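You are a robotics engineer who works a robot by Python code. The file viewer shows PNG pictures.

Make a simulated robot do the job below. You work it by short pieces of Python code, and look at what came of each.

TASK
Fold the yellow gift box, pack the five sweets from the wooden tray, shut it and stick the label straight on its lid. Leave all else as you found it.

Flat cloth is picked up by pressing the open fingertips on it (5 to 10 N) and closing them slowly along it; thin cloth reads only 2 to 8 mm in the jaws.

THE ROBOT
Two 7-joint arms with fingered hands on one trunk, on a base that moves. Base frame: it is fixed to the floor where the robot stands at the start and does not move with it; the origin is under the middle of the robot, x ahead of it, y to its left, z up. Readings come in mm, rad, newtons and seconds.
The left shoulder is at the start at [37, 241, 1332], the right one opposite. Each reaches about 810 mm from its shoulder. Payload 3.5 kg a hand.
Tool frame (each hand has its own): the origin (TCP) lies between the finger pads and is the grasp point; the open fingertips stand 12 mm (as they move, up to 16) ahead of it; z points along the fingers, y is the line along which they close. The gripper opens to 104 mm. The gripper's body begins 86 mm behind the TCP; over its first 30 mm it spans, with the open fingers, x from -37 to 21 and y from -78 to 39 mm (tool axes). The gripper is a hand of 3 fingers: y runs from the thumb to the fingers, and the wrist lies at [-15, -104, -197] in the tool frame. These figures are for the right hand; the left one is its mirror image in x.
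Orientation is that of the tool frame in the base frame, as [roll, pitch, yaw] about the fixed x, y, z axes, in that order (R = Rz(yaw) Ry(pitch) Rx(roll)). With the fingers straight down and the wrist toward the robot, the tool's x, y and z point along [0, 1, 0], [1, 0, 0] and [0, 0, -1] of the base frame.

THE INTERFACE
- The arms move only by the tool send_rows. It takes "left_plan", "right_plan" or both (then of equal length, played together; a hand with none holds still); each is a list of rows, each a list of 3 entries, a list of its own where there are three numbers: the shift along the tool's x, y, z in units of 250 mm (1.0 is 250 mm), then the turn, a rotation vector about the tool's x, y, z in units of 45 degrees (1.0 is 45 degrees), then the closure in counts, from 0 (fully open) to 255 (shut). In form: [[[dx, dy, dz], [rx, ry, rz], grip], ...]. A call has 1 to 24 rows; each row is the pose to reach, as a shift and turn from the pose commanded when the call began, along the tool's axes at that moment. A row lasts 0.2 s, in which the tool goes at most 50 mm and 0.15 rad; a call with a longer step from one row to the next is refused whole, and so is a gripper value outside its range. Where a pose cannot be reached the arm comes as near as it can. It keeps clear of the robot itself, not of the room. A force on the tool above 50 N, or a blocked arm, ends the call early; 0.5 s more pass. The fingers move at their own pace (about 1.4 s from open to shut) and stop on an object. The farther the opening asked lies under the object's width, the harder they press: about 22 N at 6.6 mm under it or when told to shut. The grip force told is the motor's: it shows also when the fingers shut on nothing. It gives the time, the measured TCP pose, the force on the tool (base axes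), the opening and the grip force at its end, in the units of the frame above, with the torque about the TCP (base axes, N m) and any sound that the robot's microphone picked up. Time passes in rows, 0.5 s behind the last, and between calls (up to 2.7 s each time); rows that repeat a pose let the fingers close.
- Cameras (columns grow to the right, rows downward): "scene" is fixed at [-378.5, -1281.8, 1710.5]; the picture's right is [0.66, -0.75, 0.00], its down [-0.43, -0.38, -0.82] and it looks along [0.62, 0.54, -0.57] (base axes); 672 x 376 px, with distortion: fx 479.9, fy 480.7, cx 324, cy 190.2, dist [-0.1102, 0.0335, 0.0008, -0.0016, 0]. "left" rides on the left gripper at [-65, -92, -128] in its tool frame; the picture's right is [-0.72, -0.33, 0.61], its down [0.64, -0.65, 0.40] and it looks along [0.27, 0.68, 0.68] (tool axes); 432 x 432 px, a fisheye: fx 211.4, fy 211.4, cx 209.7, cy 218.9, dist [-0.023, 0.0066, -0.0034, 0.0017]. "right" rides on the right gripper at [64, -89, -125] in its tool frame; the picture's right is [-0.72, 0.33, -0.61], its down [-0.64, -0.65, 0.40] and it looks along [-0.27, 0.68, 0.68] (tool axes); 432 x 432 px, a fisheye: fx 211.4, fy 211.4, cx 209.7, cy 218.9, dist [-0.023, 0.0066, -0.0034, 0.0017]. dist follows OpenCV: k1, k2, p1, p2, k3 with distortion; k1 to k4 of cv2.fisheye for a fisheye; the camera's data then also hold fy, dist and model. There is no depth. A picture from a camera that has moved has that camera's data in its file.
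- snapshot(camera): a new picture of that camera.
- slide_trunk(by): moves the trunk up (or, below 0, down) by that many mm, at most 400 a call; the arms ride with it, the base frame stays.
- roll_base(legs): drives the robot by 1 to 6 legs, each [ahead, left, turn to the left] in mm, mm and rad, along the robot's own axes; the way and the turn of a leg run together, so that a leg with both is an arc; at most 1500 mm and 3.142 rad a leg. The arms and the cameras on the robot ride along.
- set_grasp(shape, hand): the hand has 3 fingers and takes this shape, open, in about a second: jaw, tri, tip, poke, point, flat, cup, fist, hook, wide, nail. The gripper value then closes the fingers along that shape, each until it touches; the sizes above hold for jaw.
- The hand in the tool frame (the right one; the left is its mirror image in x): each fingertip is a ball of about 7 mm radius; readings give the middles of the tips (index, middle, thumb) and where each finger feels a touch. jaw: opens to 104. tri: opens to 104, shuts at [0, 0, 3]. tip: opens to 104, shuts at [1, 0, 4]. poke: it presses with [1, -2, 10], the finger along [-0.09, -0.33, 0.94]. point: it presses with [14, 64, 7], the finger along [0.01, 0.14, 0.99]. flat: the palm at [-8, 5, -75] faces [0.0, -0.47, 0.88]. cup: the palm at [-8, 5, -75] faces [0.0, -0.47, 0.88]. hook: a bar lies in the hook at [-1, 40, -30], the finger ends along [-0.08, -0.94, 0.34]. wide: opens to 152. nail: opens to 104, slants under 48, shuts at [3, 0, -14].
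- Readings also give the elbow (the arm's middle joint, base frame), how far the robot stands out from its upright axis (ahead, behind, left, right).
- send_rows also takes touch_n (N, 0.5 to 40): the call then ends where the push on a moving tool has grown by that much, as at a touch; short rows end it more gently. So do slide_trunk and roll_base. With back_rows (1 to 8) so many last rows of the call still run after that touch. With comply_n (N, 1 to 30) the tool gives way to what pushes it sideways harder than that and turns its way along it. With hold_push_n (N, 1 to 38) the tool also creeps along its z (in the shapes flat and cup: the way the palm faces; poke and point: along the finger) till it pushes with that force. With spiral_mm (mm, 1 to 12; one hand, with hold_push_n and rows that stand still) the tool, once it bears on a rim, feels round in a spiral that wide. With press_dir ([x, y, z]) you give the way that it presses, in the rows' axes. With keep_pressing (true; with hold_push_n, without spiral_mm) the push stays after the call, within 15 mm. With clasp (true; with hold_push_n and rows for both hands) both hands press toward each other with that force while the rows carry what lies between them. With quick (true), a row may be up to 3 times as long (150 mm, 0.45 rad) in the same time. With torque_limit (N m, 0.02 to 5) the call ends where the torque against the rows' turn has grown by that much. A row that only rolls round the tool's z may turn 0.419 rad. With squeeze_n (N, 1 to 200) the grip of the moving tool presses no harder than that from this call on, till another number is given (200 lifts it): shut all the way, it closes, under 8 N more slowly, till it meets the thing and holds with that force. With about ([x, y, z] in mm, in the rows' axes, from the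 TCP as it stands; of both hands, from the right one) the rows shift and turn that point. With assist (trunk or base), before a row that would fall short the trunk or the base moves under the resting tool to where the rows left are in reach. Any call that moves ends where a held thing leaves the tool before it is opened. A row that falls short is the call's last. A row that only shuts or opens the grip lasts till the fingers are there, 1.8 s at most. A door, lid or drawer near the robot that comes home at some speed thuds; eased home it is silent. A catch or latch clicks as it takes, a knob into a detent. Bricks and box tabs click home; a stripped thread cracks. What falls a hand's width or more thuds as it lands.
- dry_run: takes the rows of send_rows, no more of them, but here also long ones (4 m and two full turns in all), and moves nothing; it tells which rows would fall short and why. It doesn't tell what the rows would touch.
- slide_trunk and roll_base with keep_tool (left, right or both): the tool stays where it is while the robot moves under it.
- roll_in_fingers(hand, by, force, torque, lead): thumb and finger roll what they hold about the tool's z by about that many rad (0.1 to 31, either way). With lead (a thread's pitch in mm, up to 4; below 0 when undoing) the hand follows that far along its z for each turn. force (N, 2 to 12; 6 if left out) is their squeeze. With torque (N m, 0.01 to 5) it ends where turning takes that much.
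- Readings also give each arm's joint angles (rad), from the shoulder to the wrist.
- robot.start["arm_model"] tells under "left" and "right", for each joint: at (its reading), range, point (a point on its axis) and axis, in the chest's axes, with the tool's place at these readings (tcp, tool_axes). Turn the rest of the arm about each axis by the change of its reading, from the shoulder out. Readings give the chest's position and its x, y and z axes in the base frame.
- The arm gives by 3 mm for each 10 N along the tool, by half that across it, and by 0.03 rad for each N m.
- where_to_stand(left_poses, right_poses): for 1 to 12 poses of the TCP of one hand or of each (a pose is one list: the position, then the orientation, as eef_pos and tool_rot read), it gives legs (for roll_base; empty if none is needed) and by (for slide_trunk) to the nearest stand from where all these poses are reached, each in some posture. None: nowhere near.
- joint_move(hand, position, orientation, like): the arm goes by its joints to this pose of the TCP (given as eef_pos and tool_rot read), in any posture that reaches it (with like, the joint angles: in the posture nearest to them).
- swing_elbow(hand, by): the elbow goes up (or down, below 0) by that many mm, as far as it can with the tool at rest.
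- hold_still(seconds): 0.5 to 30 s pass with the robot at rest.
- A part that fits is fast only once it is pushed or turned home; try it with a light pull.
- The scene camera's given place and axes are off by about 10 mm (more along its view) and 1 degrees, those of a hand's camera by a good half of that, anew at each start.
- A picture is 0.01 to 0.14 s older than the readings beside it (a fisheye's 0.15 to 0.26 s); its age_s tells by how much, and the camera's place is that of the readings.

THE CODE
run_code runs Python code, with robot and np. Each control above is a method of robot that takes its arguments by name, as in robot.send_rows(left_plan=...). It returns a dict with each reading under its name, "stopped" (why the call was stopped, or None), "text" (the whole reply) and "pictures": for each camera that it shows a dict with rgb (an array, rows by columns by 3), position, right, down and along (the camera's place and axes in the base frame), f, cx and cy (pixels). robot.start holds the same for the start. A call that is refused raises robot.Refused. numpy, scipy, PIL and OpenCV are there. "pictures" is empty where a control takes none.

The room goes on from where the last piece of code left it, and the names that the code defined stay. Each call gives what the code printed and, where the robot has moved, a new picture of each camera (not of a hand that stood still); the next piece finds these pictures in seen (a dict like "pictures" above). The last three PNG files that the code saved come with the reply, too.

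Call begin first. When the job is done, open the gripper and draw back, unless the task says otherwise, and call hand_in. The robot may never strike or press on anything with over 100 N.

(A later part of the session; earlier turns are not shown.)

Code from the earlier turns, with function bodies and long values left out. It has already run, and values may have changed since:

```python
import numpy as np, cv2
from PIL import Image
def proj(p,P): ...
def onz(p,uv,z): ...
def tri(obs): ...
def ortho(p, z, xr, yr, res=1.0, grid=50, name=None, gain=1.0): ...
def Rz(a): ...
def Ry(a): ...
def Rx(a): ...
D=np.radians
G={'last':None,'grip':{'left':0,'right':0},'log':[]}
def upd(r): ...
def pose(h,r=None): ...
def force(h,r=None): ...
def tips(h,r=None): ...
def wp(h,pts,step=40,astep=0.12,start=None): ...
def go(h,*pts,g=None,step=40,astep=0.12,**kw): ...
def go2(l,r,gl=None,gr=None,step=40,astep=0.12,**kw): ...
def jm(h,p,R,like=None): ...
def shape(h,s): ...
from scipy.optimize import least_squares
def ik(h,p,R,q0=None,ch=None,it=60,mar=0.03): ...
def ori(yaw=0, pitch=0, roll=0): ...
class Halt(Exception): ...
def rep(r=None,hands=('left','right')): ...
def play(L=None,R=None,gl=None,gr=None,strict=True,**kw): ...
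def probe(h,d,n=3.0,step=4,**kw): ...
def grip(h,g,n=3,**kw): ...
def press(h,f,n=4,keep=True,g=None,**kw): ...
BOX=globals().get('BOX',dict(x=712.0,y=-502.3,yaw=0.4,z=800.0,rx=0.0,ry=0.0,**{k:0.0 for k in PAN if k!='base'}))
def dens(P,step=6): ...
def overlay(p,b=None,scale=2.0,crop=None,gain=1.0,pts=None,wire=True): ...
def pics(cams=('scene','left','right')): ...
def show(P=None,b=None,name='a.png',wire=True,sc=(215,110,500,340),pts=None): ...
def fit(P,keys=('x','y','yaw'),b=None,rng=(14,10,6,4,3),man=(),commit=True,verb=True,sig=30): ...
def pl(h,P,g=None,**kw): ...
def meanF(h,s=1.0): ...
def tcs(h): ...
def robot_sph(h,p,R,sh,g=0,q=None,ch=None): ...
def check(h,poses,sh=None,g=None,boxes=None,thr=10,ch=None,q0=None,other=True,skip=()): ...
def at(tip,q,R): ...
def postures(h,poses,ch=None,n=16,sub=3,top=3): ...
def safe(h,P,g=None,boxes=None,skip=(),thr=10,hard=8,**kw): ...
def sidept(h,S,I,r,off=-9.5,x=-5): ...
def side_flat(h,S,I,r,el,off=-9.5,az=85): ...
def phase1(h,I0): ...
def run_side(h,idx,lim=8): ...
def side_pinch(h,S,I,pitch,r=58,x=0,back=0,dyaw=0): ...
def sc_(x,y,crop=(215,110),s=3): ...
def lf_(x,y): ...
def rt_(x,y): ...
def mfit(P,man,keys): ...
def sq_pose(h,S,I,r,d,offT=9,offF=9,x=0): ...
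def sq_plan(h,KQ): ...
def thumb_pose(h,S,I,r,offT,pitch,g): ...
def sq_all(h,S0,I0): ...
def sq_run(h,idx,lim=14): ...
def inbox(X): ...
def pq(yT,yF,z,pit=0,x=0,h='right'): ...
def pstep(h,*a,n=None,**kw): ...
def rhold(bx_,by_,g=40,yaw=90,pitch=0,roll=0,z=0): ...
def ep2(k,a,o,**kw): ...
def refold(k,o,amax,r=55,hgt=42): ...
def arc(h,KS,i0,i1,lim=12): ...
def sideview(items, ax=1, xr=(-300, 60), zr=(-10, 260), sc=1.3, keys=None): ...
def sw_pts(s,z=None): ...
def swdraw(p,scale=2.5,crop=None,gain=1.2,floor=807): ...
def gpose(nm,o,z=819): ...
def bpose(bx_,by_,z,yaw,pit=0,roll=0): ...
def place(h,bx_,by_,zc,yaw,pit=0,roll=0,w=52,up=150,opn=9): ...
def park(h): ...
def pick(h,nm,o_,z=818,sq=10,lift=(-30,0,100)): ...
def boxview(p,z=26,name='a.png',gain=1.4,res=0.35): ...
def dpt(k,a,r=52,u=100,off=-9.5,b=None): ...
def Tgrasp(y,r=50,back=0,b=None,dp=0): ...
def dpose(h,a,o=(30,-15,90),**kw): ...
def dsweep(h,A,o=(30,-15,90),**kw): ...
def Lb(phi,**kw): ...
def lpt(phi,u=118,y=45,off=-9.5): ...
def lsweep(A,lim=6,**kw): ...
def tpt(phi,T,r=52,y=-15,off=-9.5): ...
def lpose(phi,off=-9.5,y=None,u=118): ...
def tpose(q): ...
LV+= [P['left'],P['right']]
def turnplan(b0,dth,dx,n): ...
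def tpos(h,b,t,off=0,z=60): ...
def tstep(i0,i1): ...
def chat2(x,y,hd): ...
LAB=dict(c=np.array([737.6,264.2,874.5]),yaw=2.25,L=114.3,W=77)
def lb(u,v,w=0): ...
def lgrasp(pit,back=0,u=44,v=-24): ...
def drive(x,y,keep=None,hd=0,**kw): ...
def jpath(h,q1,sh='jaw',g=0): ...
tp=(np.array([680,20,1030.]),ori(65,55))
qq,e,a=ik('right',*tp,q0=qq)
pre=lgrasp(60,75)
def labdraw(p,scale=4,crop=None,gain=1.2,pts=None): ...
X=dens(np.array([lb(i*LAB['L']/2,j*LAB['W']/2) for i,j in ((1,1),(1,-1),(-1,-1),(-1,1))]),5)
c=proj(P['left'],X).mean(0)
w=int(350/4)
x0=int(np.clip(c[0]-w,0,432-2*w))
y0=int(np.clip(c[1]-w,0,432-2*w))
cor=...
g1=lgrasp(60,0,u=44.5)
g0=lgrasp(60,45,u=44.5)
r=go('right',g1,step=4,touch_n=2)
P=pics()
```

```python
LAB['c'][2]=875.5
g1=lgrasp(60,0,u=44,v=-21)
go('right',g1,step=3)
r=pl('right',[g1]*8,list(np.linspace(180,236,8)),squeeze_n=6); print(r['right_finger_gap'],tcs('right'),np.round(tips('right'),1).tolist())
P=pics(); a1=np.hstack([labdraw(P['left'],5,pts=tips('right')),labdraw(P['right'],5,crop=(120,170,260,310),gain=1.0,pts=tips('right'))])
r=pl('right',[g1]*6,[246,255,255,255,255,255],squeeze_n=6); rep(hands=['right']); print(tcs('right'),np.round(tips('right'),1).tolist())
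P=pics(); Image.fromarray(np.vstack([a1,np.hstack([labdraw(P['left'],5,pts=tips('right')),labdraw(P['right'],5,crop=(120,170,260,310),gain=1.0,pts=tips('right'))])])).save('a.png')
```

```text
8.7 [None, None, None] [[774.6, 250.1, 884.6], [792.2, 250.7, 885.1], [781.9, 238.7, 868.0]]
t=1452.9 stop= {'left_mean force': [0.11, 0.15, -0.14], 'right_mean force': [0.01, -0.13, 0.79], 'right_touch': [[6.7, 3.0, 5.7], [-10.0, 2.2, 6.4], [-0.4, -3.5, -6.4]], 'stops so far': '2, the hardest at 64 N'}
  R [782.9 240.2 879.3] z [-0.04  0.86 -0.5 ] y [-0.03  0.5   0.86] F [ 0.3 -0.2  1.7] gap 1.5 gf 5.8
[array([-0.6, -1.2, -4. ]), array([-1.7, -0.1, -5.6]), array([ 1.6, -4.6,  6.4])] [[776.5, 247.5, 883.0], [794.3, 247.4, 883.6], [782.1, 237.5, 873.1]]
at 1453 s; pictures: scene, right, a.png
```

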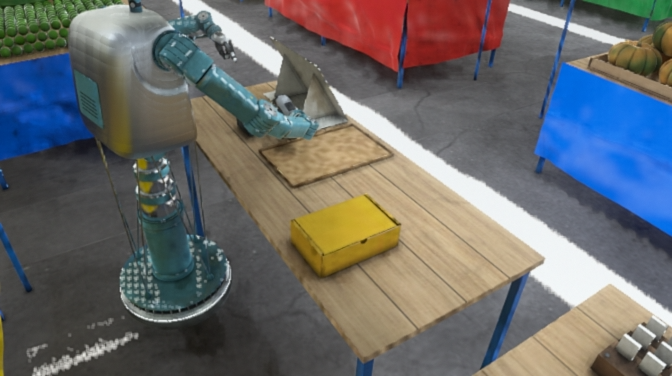

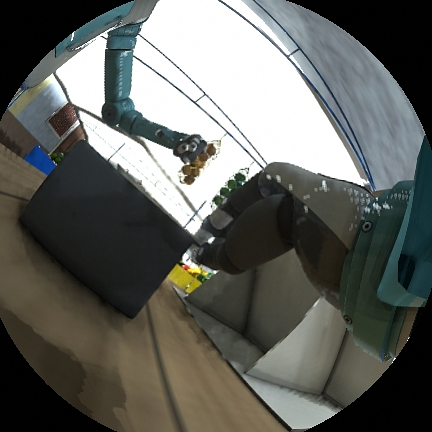

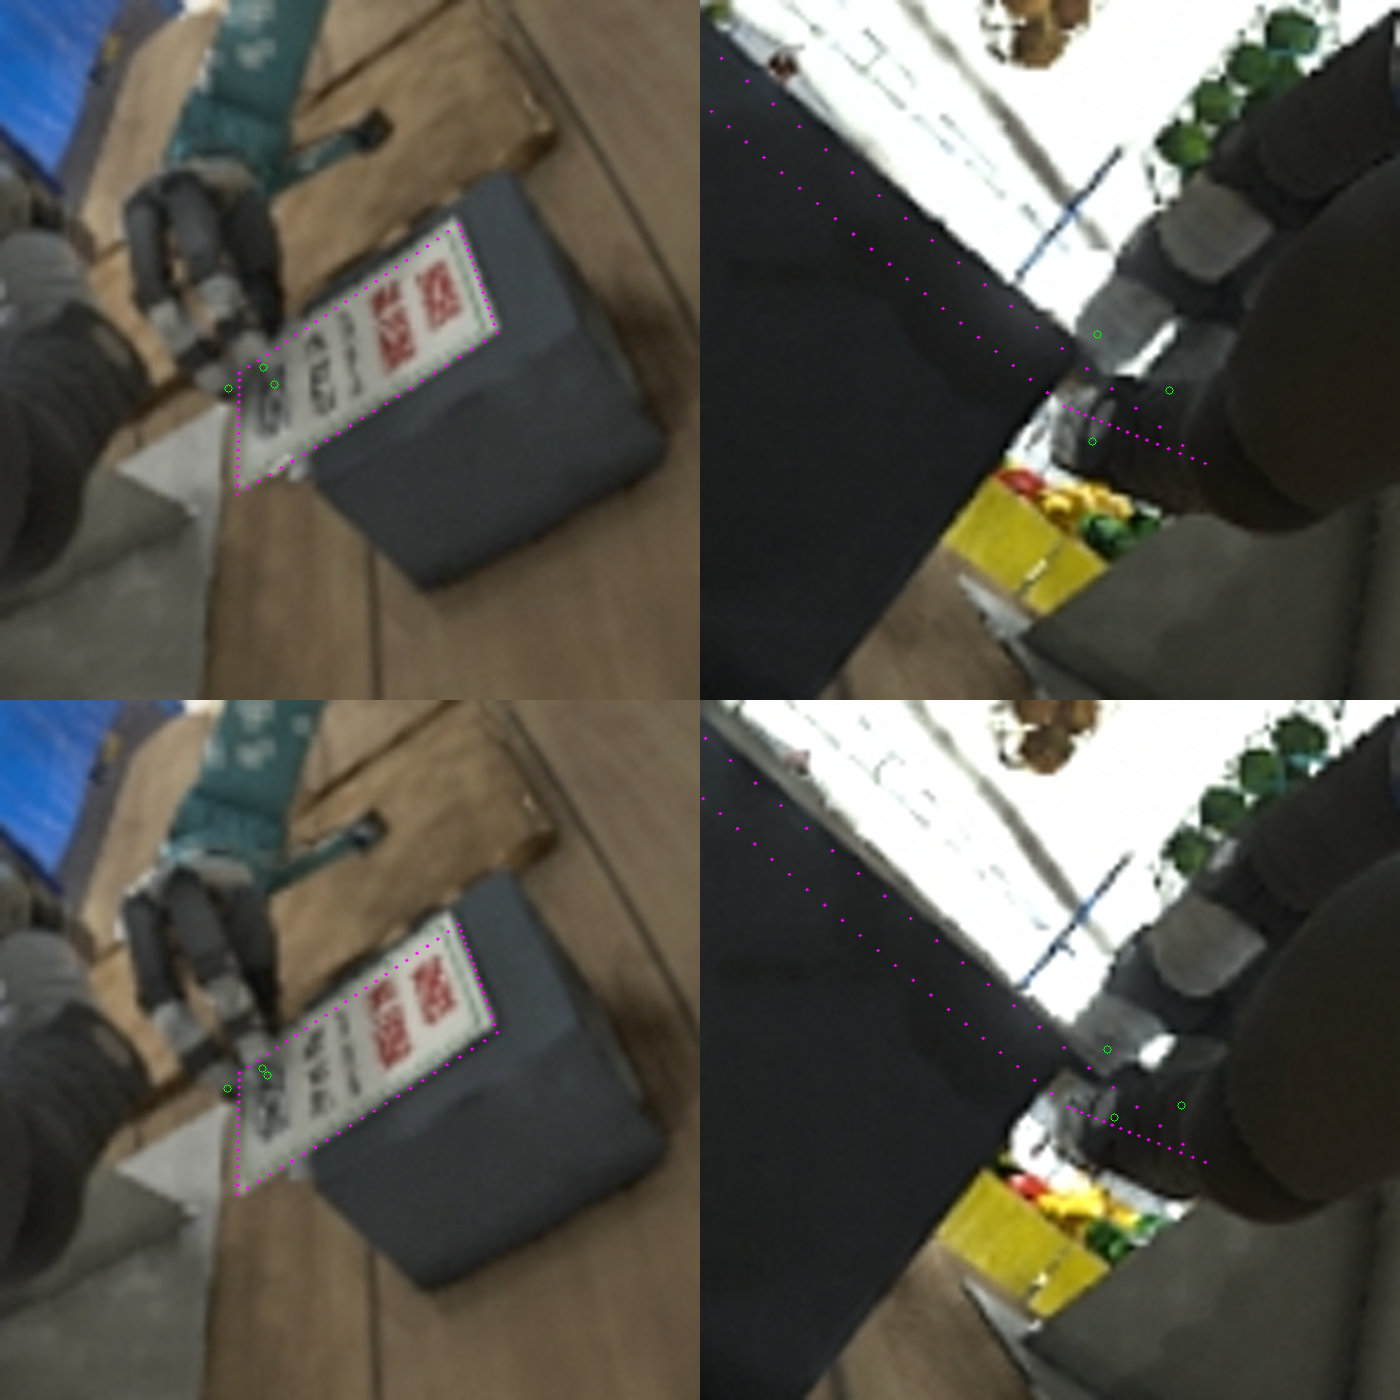

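```python
p,R=pose('right')
for dz in (4,10,20,35):
    r=go('right',(p+[0.15*dz,0,dz],R),step=3,touch_n=5); print(dz,np.round(force('right'),1),r['right_finger_gap'],r['right_grasp_force'],[None if t is None else np.round(t,1).tolist() for t in tcs('right')],r['stopped'],r.get('heard'))
    if r['stopped']: break
P=pics(); Image.fromarray(np.hstack([labdraw(P['left'],4,pts=tips('right')),labdraw(P['right'],3.5,crop=(60,120,259,319),gain=1.2,pts=tips('right'))[:696]])).save('a.png')
```

```text
4 [-0.1  0.2  0.2] 1.8 6.6 [[-0.3, -1.3, -4.4], [-0.6, -0.4, -5.4], [0.7, -2.5, 5.3]] None None
10 [-0.5 -0.2  0.5] 1.4 5.7 [[0.4, -2.5, -4.1], [-0.4, -1.2, -4.9], [0.5, 1.0, 5.1]] None None
20 [-0.9  0.8 -0.3] 1.2 6.1 [[0.3, -2.3, -6.0], [-0.8, -3.1, -5.4], [0.1, 2.0, 6.0]] None None
35 [ 0.5 -0.   0.7] 1.2 6.1 [[-0.5, -3.3, -2.8], [-0.7, -3.3, -4.1], [-0.4, 3.6, 3.6]] None None
at 1458 s; pictures: scene, right, a.png
```

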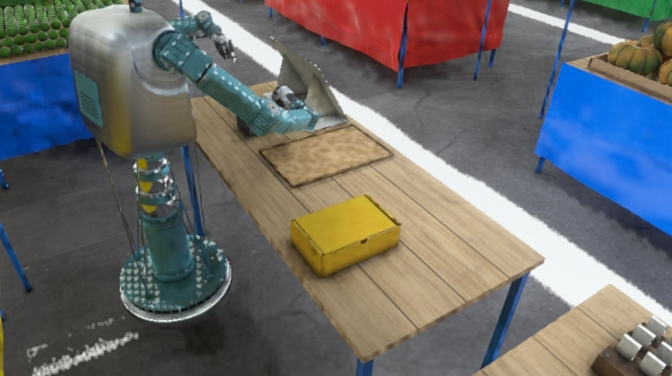

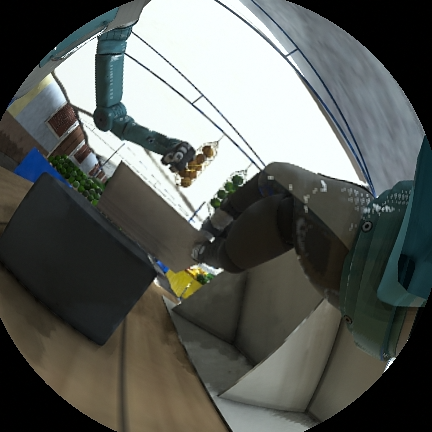

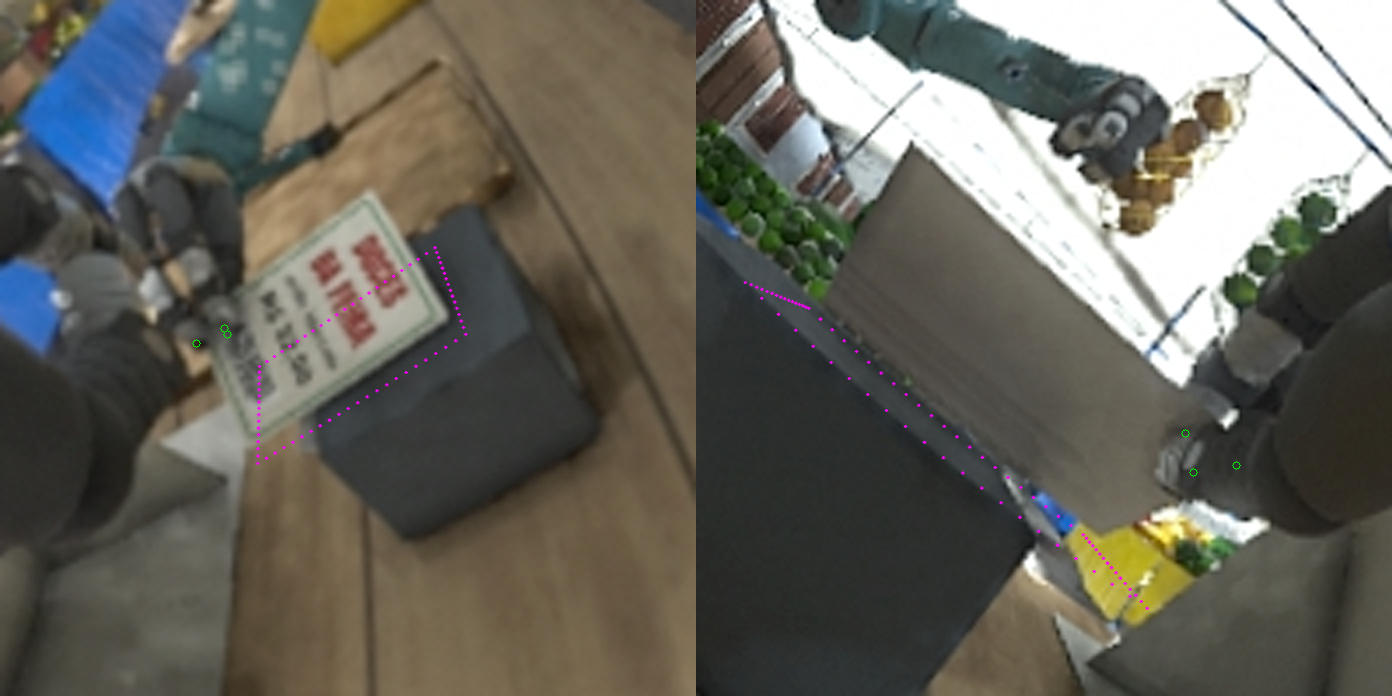

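```python
p,R=pose('right'); go('right',(p+[0,-10,45],R),step=8)
r=grip('right',255,3,squeeze_n=12); print(r['right_finger_gap'],r['right_grasp_force'],tcs('right'))
safe('left',wp('left',[(np.array([600,560,1050.]),ori(-65,10))],step=30),thr=40)
safe('right',wp('right',[(np.array([750,170,1000.]),ori(75,60))],step=20),thr=30)
drive(120,150,hd=0)
rep(); print(G['last']['right_joint angles'])
```

```text
0.0 12.0 [array([-0.1, -3.4, -4.1]), array([ 1. , -2.8, -3.8]), array([-0.1,  1.7,  4.9])]
left n 5 ik worst 0.0mm 0.000 @0 q [ 0.95  1.23 -0.73  2.01  1.98 -1.18 -0.78] | 
right n 5 ik worst 0.0mm 0.000 @4 q [ 0.27  1.1  -0.61  1.86 -0.    0.61  0.96] | 
drive [121.554, 149.723, -0.01] None {'stops so far': '2, the hardest at 64 N'}
t=1465.5 stop= {'right_touch': [[6.4, -0.2, 2.8], [-10.5, 0.5, 3.8], [0.5, 0.5, 2.8]], 'stops so far': '2, the hardest at 64 N'}
  L [ 521.2  384.6 1051. ] z [ 0.03 -0.17 -0.98] y [ 0.17 -0.97  0.17] F [-0.2  0.7  0.1] gap 0.0 gf 0.1
  R [ 564.9  -30.7 1000.1] z [ 0.43  0.75 -0.5 ] y [0.25 0.43 0.87] F [-0.1 -0.3 -0.1] gap 0.0 gf 11.5
[0.278, 1.094, -0.618, 1.855, -0.007, 0.616, 0.965]
at 1466 s; pictures: scene, right, left
```

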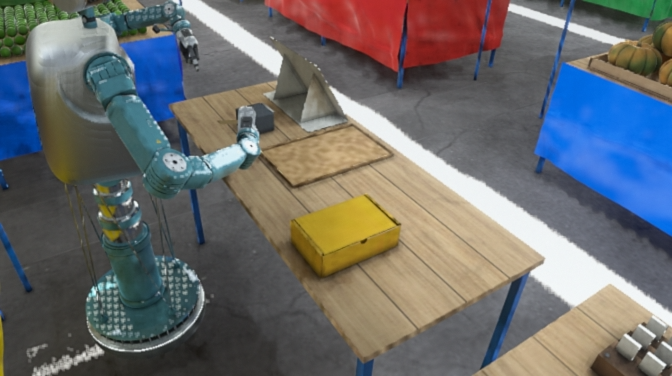

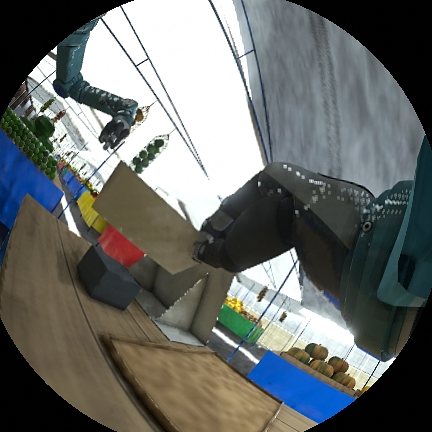

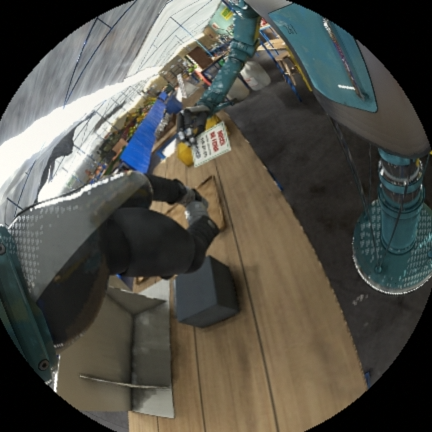

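```python
drive(-20,-100); drive(-30,-380)
tp=(np.array([590,-537,985.]),ori(0,60))
pth=wp('right',[(np.array([500,-545,1000.]),ori(30,60)),tp],step=20,astep=0.08)
safe('right',pth,thr=30); print(G['last']['right_joint angles'])
safe('left',wp('left',[(np.array([520,-250,1040.]),ori(-60,15)),(np.array([560,-330,1030.]),ori(-60,20))],step=30),thr=40)
P=pics(); fit({'left':P['left'],'scene':P['scene'],'right':P['right']},('x','y','yaw'),commit=False); show(P); rep()
```

```text
drive [-18.464, -96.881, 0.004] None {'stops so far': '2, the hardest at 64 N'}
drive [-29.388, -379.898, 0.0] None {'stops so far': '2, the hardest at 64 N'}
right n 14 ik worst 0.1mm 0.000 @13 q [ 0.23 -0.13 -0.1   1.73 -0.56 -0.19  0.42] | fore-torso -24@13
[0.23, -0.119, -0.106, 1.726, -0.588, -0.19, 0.466]
left n 10 ik worst 0.0mm 0.000 @9 q [ 1.17  0.51 -0.95  1.48  1.4  -0.9  -0.36] | 
fit {'x': 638.9, 'y': -498.8, 'yaw': -89.3} n 1277 med 0.78
t=1475.7 stop= {'right_touch': [[5.7, -0.1, 2.9], [-11.2, 1.4, 3.1], [0.4, 0.2, 2.7]], 'stops so far': '2, the hardest at 64 N'}
  L [ 560.  -330.3 1031. ] z [ 0.17 -0.29 -0.94] y [ 0.47 -0.82  0.34] F [0.4 0.3 0.2] gap 0.0 gf 0.1
  R [ 589.4 -537.8  983.3] z [ 0.87  0.01 -0.5 ] y [ 0.5  -0.    0.87] F [ 0.4 -0.8 -0.6] gap 0.0 gf 11.5
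at 1476 s; pictures: scene, right, left, a.png, as.png
```

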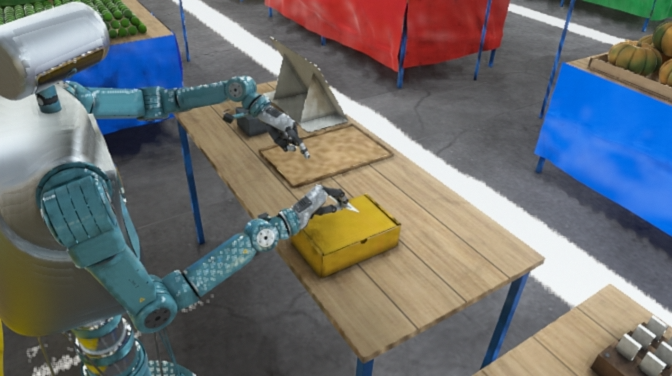

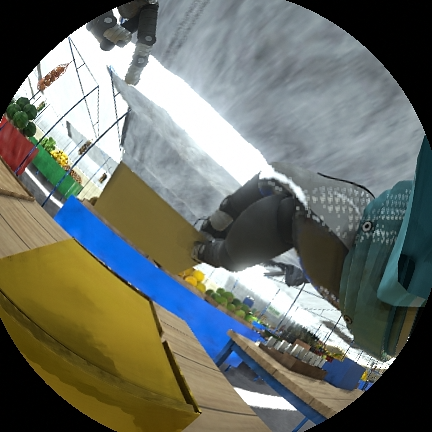

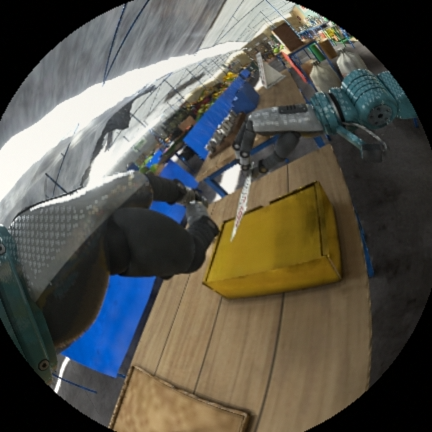

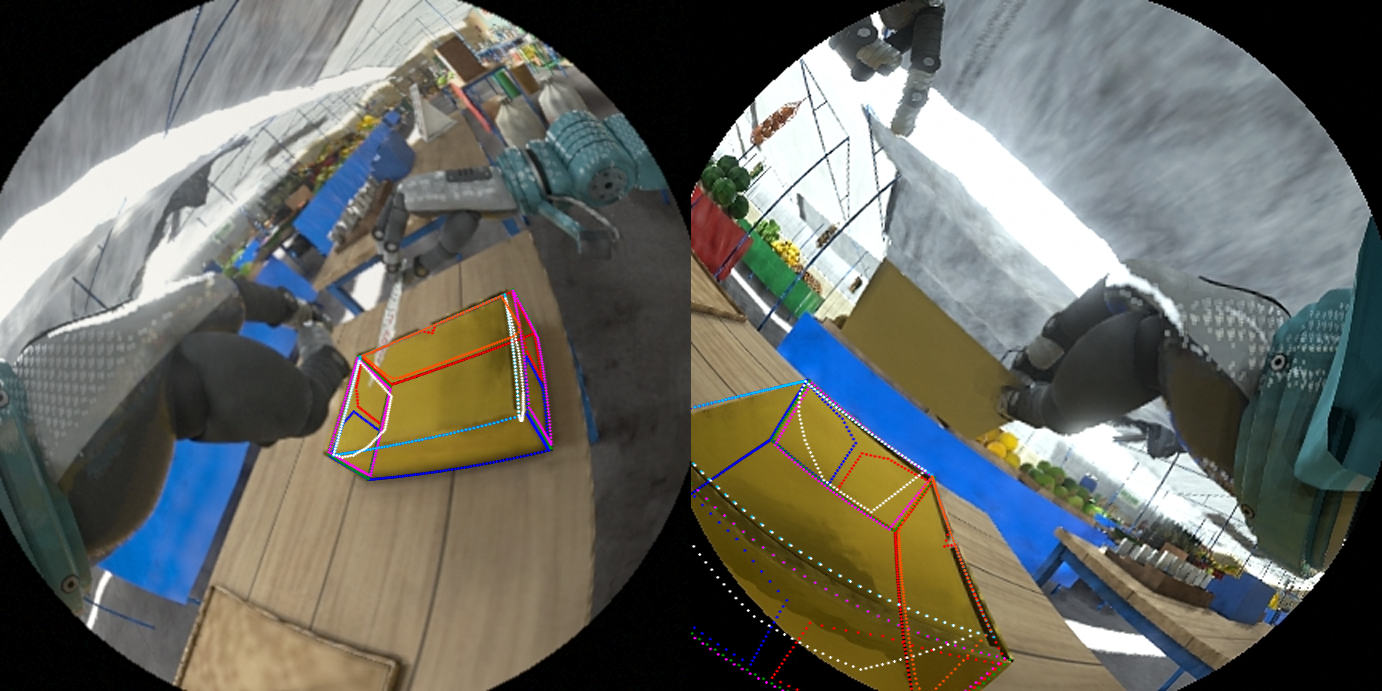

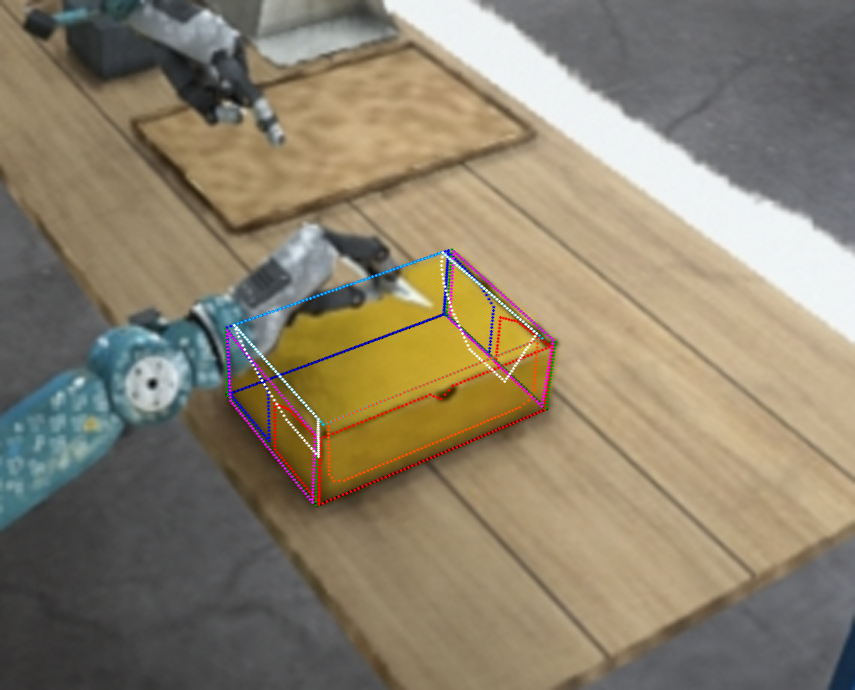

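```python
r=upd(robot.swing_elbow(hand='right',by=90)); print(G['last']['right_joint angles'],r['stopped'])
drive(70,-330,'right'); print(G['last']['right_joint angles'])
check('right',[pose('right')],thr=30)
tp=(np.array([700,-420,1060.]),ori(-75,5,-10))
try: safe('left',wp('left',[tp],step=30),thr=40)
except Halt as e: print(e)
P=pics(); rep()
Image.fromarray(np.hstack([overlay(P['left'],None,4,(170,150,345,325),1.2,None,False),overlay(P['right'],None,5,(80,150,220,290),1.5,None,False)])).save('a.png')
```

```text
[0.745, 0.606, -1.143, 1.724, -0.937, -0.993, 1.73] None
drive [70.159, -330.343, -0.002] None {'stops so far': '2, the hardest at 64 N'}
[0.525, 0.892, -1.134, 2.094, -1.026, -1.117, 1.765]
right n 1 ik worst 0.0mm 0.000 @0 q [ 0.52  0.89 -1.13  2.09 -1.03 -1.11  1.77] | 
left n 5 ik worst 39.4mm 0.029 @4 q [ 1.56 -0.2  -0.98  0.36  1.59 -1.26 -0.82] | 
left hand would fall short: row 4, 5 (row 4: the arm is stretched; short by 5.0 mm and 0.017 rad; no clear posture reaches the last pose from here; it does with the base 100.0 mm ahead and 0.0 to the left; it does with the tool turned by [-0.035, -0.524, 0.052] rad about the base axes; with assist the robot looks for a place from which the rows are in reach)
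left fingertips at the last pose, as now bent (base frame): [[513.0, -681.0, 1068.0], [551.0, -609.0, 1113.0], [516.0, -647.0, 1091.0]]
t=1480.5 stop= {'right_touch': [[6.0, 1.0, 3.2], [-12.0, 1.2, 2.7], [-0.2, 0.6, 3.5]], 'stops so far': '2, the hardest at 64 N'}
  L [ 660.3 -280.9 1029.9] z [ 0.17 -0.3  -0.94] y [ 0.47 -0.81  0.34] F [ 0.1 -1.1  0.2] gap 0.0 gf 0.1
  R [ 589.5 -538.4  983.8] z [ 0.87  0.   -0.5 ] y [0.5  0.   0.87] F [ 0.2 -0.2  0.3] gap 0.0 gf 12.0
at 1481 s; pictures: scene, left, a.png
```

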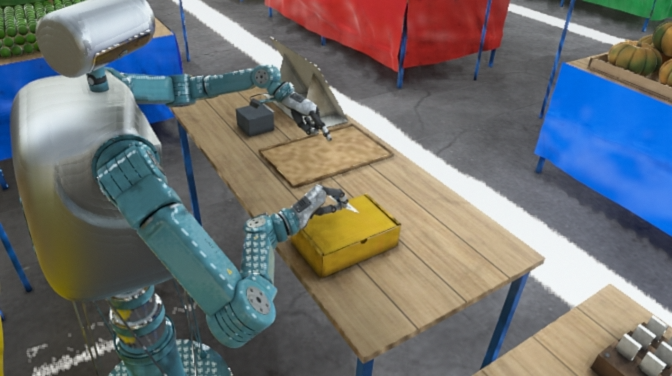

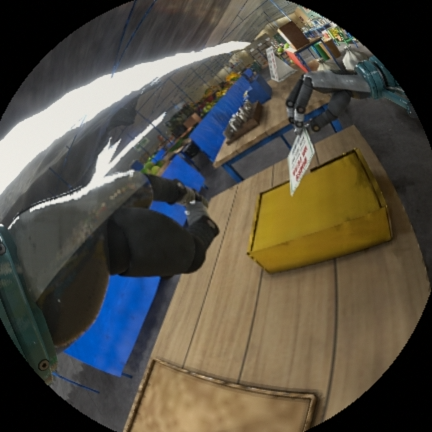

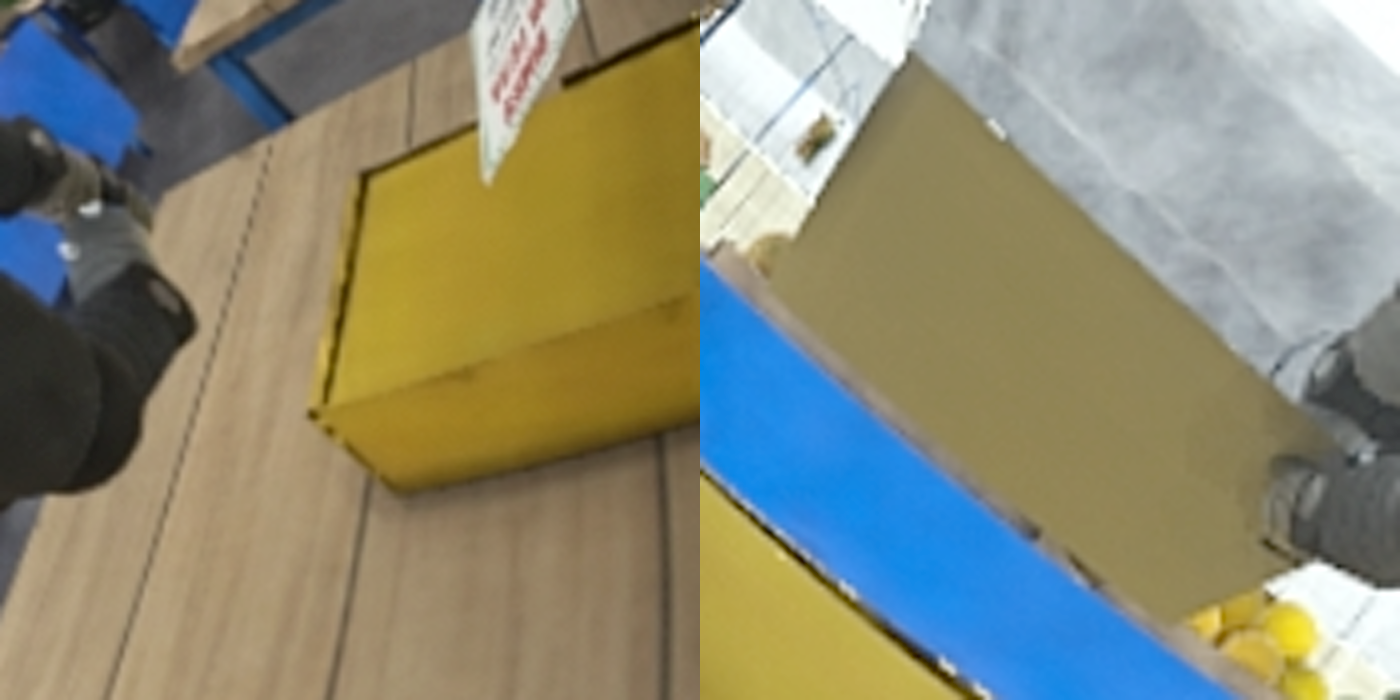

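```python
Image.fromarray(overlay(P['left'],None,10,(270,115,335,205),1.0,None,False)).save('a.png')
PLAB=P; poseLAB=pose('right')
```

```text
at 1481 s; pictures: a.png
```

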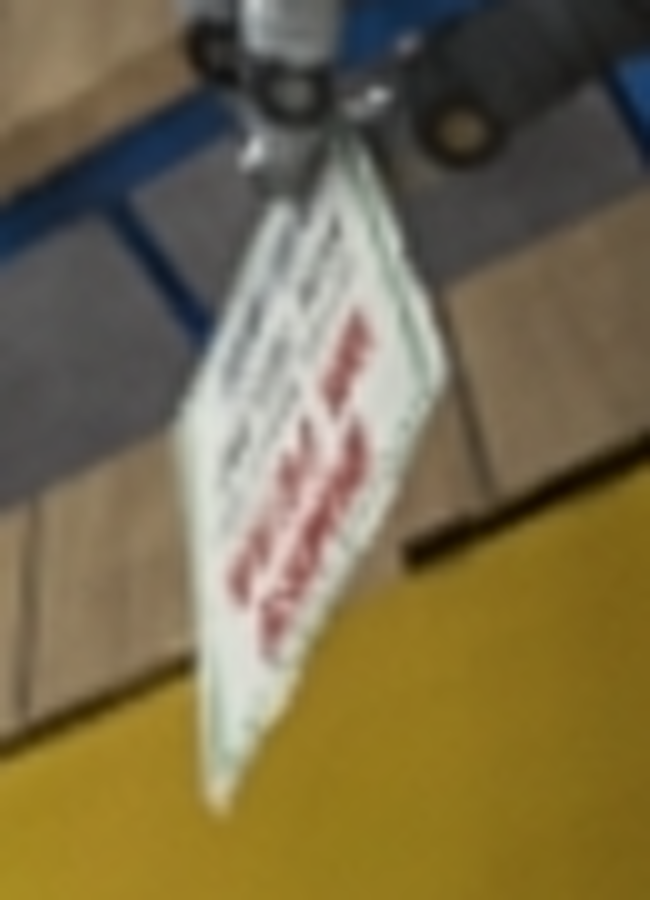

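```python
hu,hv=LAB['L']/2,LAB['W']/2
def z10(u,v,c=(270,115),s=10): return (np.array([u,v])+.5)/s-.5+c
obs=[('left',(-hu,-hv),z10(449,375)),('left',(-hu,hv),z10(215,822)),('left',(hu,hv),z10(176,425)),('right',(-hu,-hv),(122.0,160.0)),('right',(-hu,hv),(94,206.6)),('right',(hu,hv),(173.6,275.2))]
def labfit(P,obs,ps,x0=None,wp_=1.0):
    p,R=ps
    def mk(v): return v[:3],Rz(D(-90+v[3]))@Ry(D(v[4]))@Rx(D(-v[5]))
    def f(v):
        c,Rl=mk(v); e=[proj(P[k],c+Rl@np.array([*uv,0]))[0]-np.array(px) for k,uv,px in obs]
        return np.concatenate(e+[[wp_*((p+R@np.array([0,0.5,3.])-c)@Rl[:,2])]])
    s=least_squares(f,x0 if x0 is not None else np.r_[p+[15,44,-12],0,0,40]); c,Rl=mk(s.x)
    print('c',np.round(c,1),'yaw,slope,tilt',np.round(s.x[3:],1),'res',np.round(s.fun,1),'pinch uv',np.round((p+R@np.array([0,0.5,3.])-c)@Rl,1))
    return c,Rl
c,Rl=labfit(PLAB,obs,poseLAB)
labfit(PLAB,obs[:3],poseLAB); labfit(PLAB,obs[3:],poseLAB)
LT=(poseLAB[1].T@(c-poseLAB[0]),poseLAB[1].T@Rl); print(np.round(LT[0],1),np.round(LT[1],2))
```

```text
c [ 611.3 -494.9  969.5] yaw,slope,tilt [ 2.1  1.4 35.3] res [ 0.2 -0.9 -0.8 -0.6  0.1  0.6 -0.6 -0.2 -0.3  0.6 -0.   0.1 -0.3] pinch uv [ 42.3 -25.1  -0.3]
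c [ 612.2 -497.8  967.6] yaw,slope,tilt [ 2.   0.2 36.1] res [ 0.1  0.2 -0.1 -0.4  0.2  0.3 -0.2] pinch uv [ 39.7 -26.2  -0.2]
c [ 611.1 -495.3  969.6] yaw,slope,tilt [ 2.6  1.7 34.8] res [ 0.  -0.   0.   0.1 -0.  -0.1  0. ] pinch uv [ 41.8 -25.2   0. ]
[43.4 -1.3 26.1] [[-1.    0.04 -0.  ]
 [-0.01 -0.09  1.  ]
 [ 0.04  0.99  0.09]]
at 1481 s; pictures: none, as the robot has not moved
```

```python
fit(PLAB,('x','y','yaw'),commit=False)
BOX.update(x=638.3,y=-497.8,yaw=-89.8,L=92.8)
def lidframe():
    Rb=Rz(D(BOX['yaw']))@Ry(D(2.0)); c=np.array([BOX['x'],BOX['y'],0])+Rz(D(BOX['yaw']))@np.array([-3.5,0,0]); c[2]=879.9
    return c,Rb
def labtarget(tilt,lift=0):
    c,Rb=lidframe(); e=c+Rb@np.array([0,hv,lift]); Rl=Rb@Rx(D(-tilt)); return e-Rl@np.array([0,hv,0]),Rl
def rigid(tilt,lift=0):
    c,Rl=labtarget(tilt,lift); R=Rl@LT[1].T; return c-R@LT[0],R
PUV=LT[1].T@(np.array([0,0.5,3.])-LT[0]); print(PUV)
def soft(tilt,handtilt,lift=0):
    c,Rl=labtarget(tilt,lift); return at((0,0.5,3.),c+Rl@PUV,rigid(handtilt)[1])
def lpress(z=0,v=28,g=105,roll=12,u=0):
    c,Rb=lidframe(); R=Rb@Rz(D(90))@ori(-90,0,roll); return at((-2,0,4),c+Rb@np.array([u,v,7+z]),R)
for st_ in ((90,-330,-25),(100,-340,-20)):
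    ch=chat2(*st_); rp=[rigid(35,20),rigid(35),soft(25,36),soft(16,38)]; rp.append((rp[-1][0]+[-45,-10,10],rp[-1][1]))
    print(st_); q=postures('right',rp,ch,sub=1,top=2); 
    q=ik('right',*rp[0],None,ch)[0]
    check('right',rp,ch=ch,q0=q,other=None,thr=15)
    oth=robot_sph('right',*rp[3],'jaw',255,ik('right',*rp[3],q,ch)[0],ch)
    lp=[lpress(60),lpress(3)]; print(np.round(lp[1][1][:,2],2)); q2=postures('left',lp,ch,sub=1,top=2); check('left',lp,sh='tip',g=105,ch=ch,q0=q2,other=oth,thr=25)
```

```text
fit {'x': 637.1, 'y': -499.7, 'yaw': -89.9} n 1229 med 0.7
[ 42.32640412 -25.08677658  -0.27107734]
(90, -330, -25)
  right mar 0.69 torso 91 [ 0.72  0.31 -1.28  1.51 -1.21 -0.76  1.89] -> [ 0.59  0.43 -1.26  1.66 -1.22 -0.77  1.85]
  right mar 0.49 torso 34 [ 0.37  0.09 -0.73  1.51 -1.49 -0.33  1.7 ] -> [ 0.23  0.2  -0.73  1.66 -1.42 -0.34  1.64]
right n 5 ik worst 0.0mm 0.000 @4 q [ 0.6   0.43 -1.27  1.66 -1.22 -0.77  1.85] | thumb-L 4@3, thumb-Im 15@4, thumb-Sm 15@4
[ 0.21  0.03 -0.98]
  left mar 0.84 torso 195 [ 1.25  0.46 -1.16  1.37  1.19 -1.05 -0.41] -> [ 1.16  0.44 -1.19  1.3   1.15 -0.94 -0.46]
  left mar 0.74 torso 168 [ 1.06  0.34 -0.81  1.37  0.97 -1.25 -0.52] -> [ 0.99  0.33 -0.85  1.3   0.95 -1.12 -0.58]
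left n 2 ik worst 0.1mm 0.000 @1 q [ 1.16  0.44 -1.19  1.3   1.15 -0.94 -0.46] | index-L 2@1, thumb-L 5@1, index-other 24@1
(100, -340, -20)
  right mar 0.75 torso 85 [ 0.67  0.41 -1.26  1.63 -1.18 -0.85  1.84] -> [ 0.53  0.51 -1.25  1.76 -1.22 -0.87  1.82]
  right mar 0.65 torso 54 [ 0.39  0.26 -0.86  1.63 -1.35 -0.54  1.69] -> [ 0.25  0.36 -0.86  1.76 -1.35 -0.56  1.68]
right n 5 ik worst 0.1mm 0.000 @2 q [ 0.54  0.51 -1.26  1.77 -1.21 -0.87  1.82] | thumb-L 4@3, thumb-Im 15@4, thumb-Sm 15@4
[ 0.21  0.03 -0.98]
  left mar 0.74 torso 180 [ 1.27  0.36 -1.18  1.32  1.2  -1.05 -0.44] -> [ 1.18  0.34 -1.21  1.25  1.16 -0.95 -0.5 ]
  left mar 0.66 torso 158 [ 1.11  0.27 -0.89  1.32  1.   -1.23 -0.54] -> [ 1.03  0.26 -0.93  1.25  0.98 -1.1  -0.6 ]
left n 2 ik worst 0.1mm 0.000 @1 q [ 1.18  0.34 -1.21  1.25  1.16 -0.95 -0.5 ] | index-L 2@1, thumb-L 5@1, index-other 24@1
at 1481 s; pictures: none, as the robot has not moved
```

```python
safe('left',wp('left',[(np.array([560,-230,1040.]),ori(-65,10))],step=30),thr=40)
drive(90,-330,'right',hd=-22); rep()
shape('left','tip')
a=rigid(35,15)
safe('right',wp('right',[(a[0]+[0,0,30],a[1]),a],step=12,astep=0.05),thr=20)
b=lpress(120,v=70); safe('left',wp('left',[(b[0]+[0,60,0],b[1])],step=25),g=105,thr=30)
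P=pics(); rep()
def labnow(): p,R=pose('right'); return p+R@LT[0],R@LT[1]
def ldraw(p,scale,crop,gain=1.2,extra=None):
    im=overlay(p,None,scale,crop,gain,None,False); c0,Rb=lidframe()
    rect=lambda c,R,a,b: dens(np.array([c+R@np.array([i*a,j*b,0]) for i,j in ((1,1),(1,-1),(-1,-1),(-1,1))]),5)
    for X,col in [(rect(c0,Rb,hu,hv),(0,0,255)),(rect(c0,Rb,79.5,115),(255,0,0))]+([(rect(*extra,hu,hv),(255,0,255))] if extra else []):
        for u in (proj(p,X)-crop[:2]+.5)*scale-.5:
            if np.abs(u).max()<5000: cv2.circle(im,(int(round(u[0]*4)),int(round(u[1]*4))),4,col,-1,cv2.LINE_AA,2)
    return im
Image.fromarray(np.hstack([ldraw(P['left'],3.5,(150,110,350,310),1.2,labnow()),ldraw(P['right'],3.5,(40,110,240,310),1.3,labnow())])).save('a.png')
```

```text
left n 4 ik worst 0.0mm 0.000 @0 q [ 1.17  0.76 -0.96  1.87  1.43 -1.09 -0.19] | 
drive [87.047, -328.519, -0.383] None {'stops so far': '2, the hardest at 64 N'}
t=1486.0 stop= {'right_touch': [[5.4, 1.4, 2.7], [-11.7, 0.8, 2.6], [-0.3, -0.1, 2.4]], 'stops so far': '2, the hardest at 64 N'}
  L [ 581.6 -419.6 1038.7] z [ 0.01 -0.18 -0.98] y [ 0.05 -0.98  0.18] F [ 0.3 -0.4 -1. ] gap 0.0 gf 0.0
  R [ 588.1 -538.2  982.6] z [ 0.86  0.   -0.5 ] y [0.5  0.   0.86] F [-0.7 -1.   0.9] gap 0.0 gf 12.2
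right n 7 ik worst 0.0mm 0.000 @0 q [ 0.67  0.35 -1.22  1.54 -1.23 -0.76  1.88] | 
left n 6 ik worst 0.0mm 0.000 @5 q [ 1.35  0.49 -1.08  1.27  1.34 -1.17 -0.6 ] | 
t=1490.8 stop= {'right_touch': [[4.2, 1.7, 3.1], [-11.2, 0.1, 3.0], [0.2, -0.2, 3.5]], 'stops so far': '2, the hardest at 64 N'}
  L [ 709.3 -438.2 1012.6] z [ 0.2   0.03 -0.98] y [ 0.   -1.   -0.03] F [-0.6 -0.2  0. ] gap 61.8 gf 0.1
  R [ 622. -540.  931.] z [ 0.87 -0.02 -0.49] y [ 0.49 -0.03  0.87] F [-0.3  0.  -0.5] gap 0.0 gf 11.6
at 1491 s; pictures: scene, right, left, a.png
```

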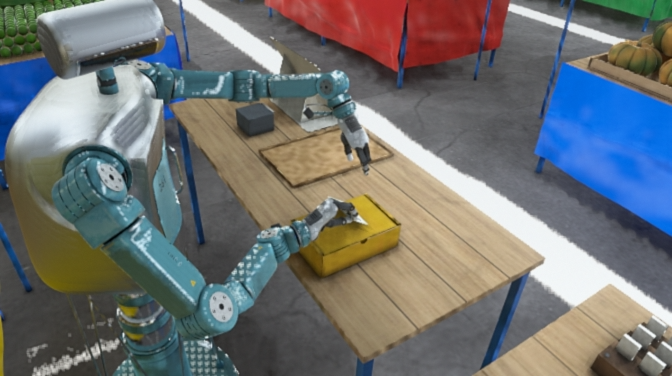

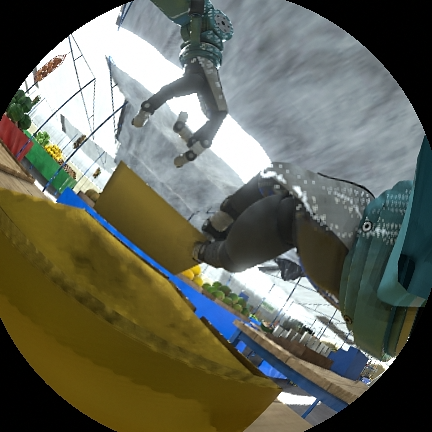

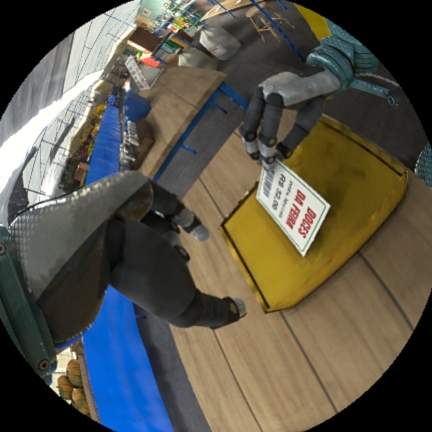

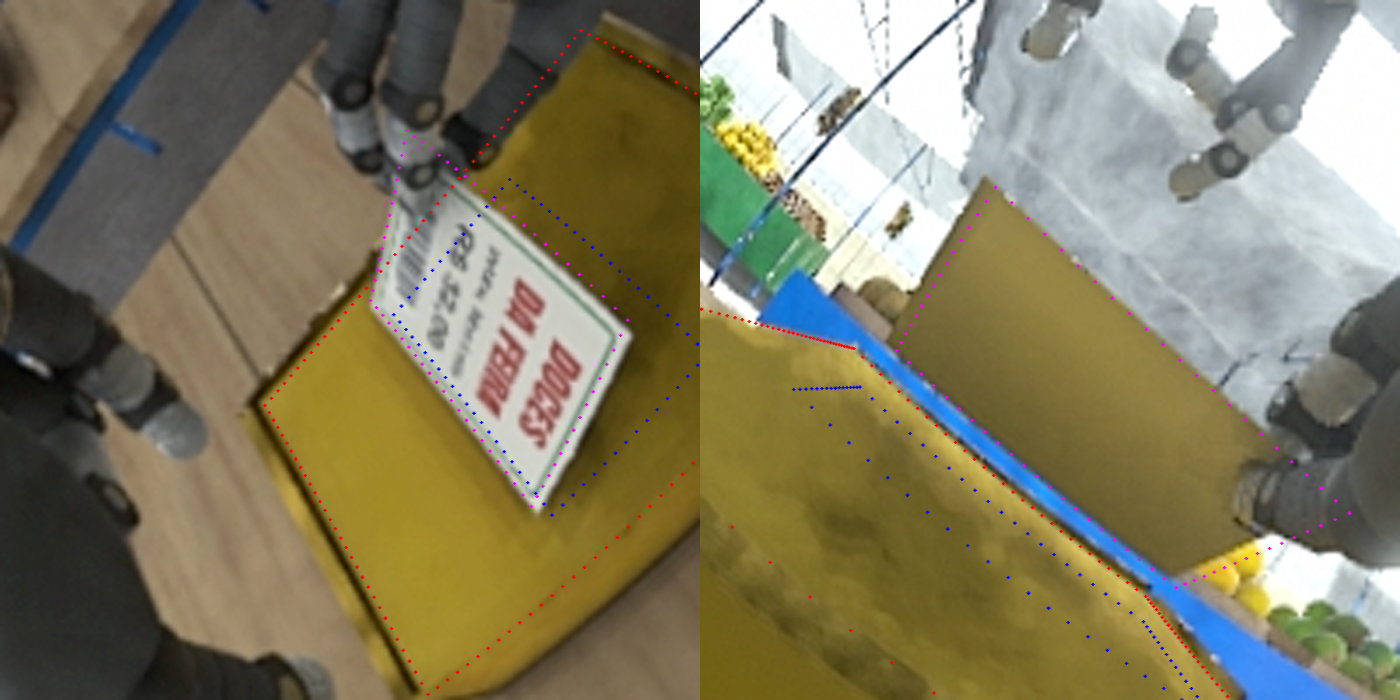

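```python
def W2(p,uv,z,crop,s): return onz(p,[(np.array(uv)+.5)/s-.5+np.array(crop[:2])],z)[0]
cr=(150,110)
A=W2(P['left'],(371,313),893,cr,3.5); B_=W2(P['left'],(538,516),897,cr,3.5)
C=W2(P['left'],(262,405),877.5,cr,3.5); D_=W2(P['left'],(420,692),882.5,cr,3.5)
az=lambda a,b: round(float(np.degrees(np.arctan2(*(a-b)[[1,0]]))),1)
print(np.round(A),np.round(B_),az(A,B_),np.round(C),np.round(D_),az(C,D_))
Image.fromarray(np.hstack([ortho(P['left'],z,(490,790),(-600,-390),0.35,20,None,1.1) for z in (880,895)])).save('a.png')
```

```text
[ 681. -549.  893.] [ 677. -435.  897.] -88.3 [ 755. -574.  878.] [ 755. -417.  882.] -90.3
at 1491 s; pictures: a.png
```

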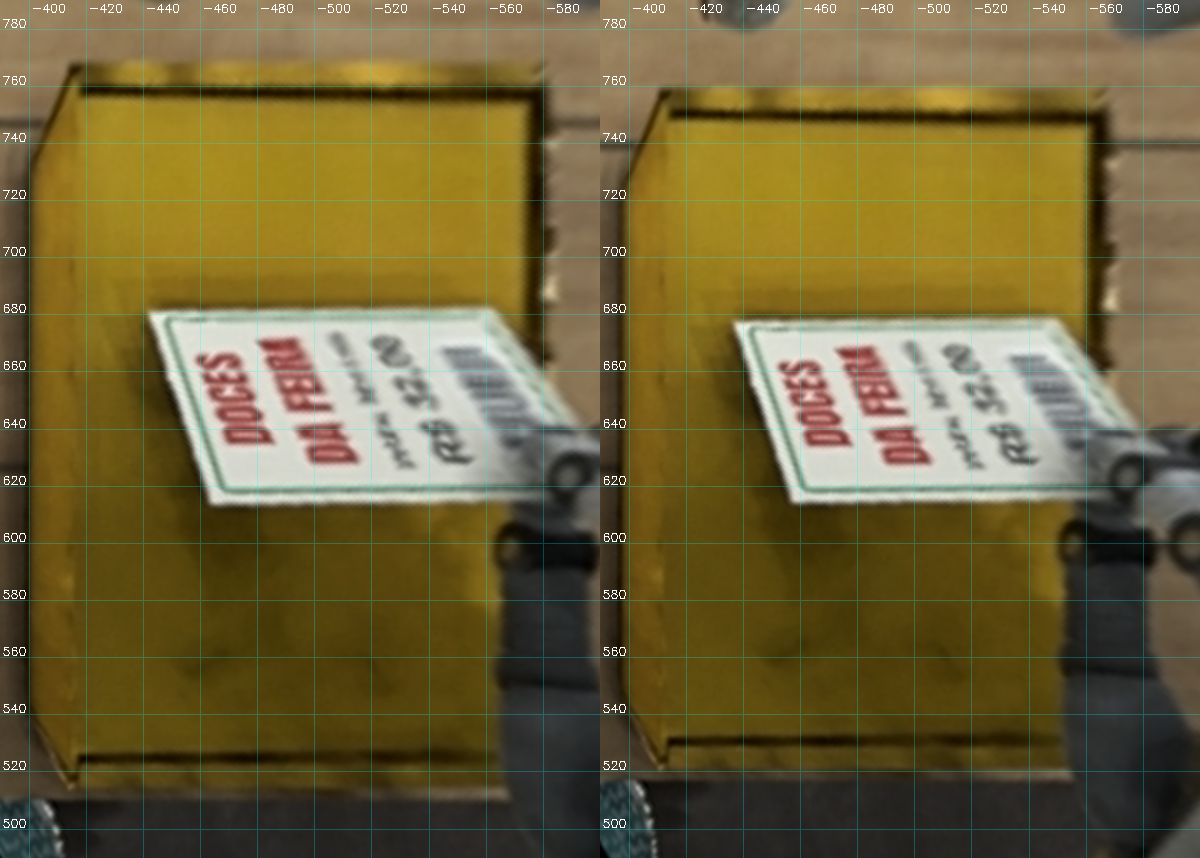

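```python
import inspect
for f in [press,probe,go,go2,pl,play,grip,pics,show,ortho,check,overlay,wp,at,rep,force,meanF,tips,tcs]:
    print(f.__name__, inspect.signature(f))
P_=pics()
print(type(P_), list(P_.keys()) if isinstance(P_,dict) else None)
print(pose('right'),pose('left'))
from PIL import Image
Image.fromarray(cv2.resize(P_['left']['rgb'],None,fx=2.5,fy=2.5,interpolation=cv2.INTER_CUBIC)).save('a.png')
Image.fromarray(cv2.resize(P_['right']['rgb'],None,fx=2.5,fy=2.5,interpolation=cv2.INTER_CUBIC)).save('b.png')
Image.fromarray(cv2.resize(P_['scene']['rgb'],None,fx=2,fy=2,interpolation=cv2.INTER_CUBIC)).save('c.png')
```

```text
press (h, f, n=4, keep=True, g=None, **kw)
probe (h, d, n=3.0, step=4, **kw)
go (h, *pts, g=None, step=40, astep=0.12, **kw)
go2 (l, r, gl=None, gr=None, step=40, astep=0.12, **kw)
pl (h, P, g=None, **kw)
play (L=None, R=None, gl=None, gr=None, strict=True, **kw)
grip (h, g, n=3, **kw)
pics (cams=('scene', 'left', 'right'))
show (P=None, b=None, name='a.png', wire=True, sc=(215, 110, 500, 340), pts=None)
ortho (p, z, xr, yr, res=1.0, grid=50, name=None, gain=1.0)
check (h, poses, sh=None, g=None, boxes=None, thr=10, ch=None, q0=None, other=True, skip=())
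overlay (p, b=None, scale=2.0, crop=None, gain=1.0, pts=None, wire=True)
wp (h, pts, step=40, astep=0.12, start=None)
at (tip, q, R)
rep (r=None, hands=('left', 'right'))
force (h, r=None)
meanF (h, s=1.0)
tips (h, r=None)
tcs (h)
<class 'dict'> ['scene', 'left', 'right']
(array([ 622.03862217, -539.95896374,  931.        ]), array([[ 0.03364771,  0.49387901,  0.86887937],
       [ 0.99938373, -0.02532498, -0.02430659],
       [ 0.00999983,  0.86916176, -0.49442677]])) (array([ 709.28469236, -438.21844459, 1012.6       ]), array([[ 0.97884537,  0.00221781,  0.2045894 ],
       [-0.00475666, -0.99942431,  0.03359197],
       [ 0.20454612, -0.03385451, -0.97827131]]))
at 1491 s; pictures: a.png, b.png, c.png
```

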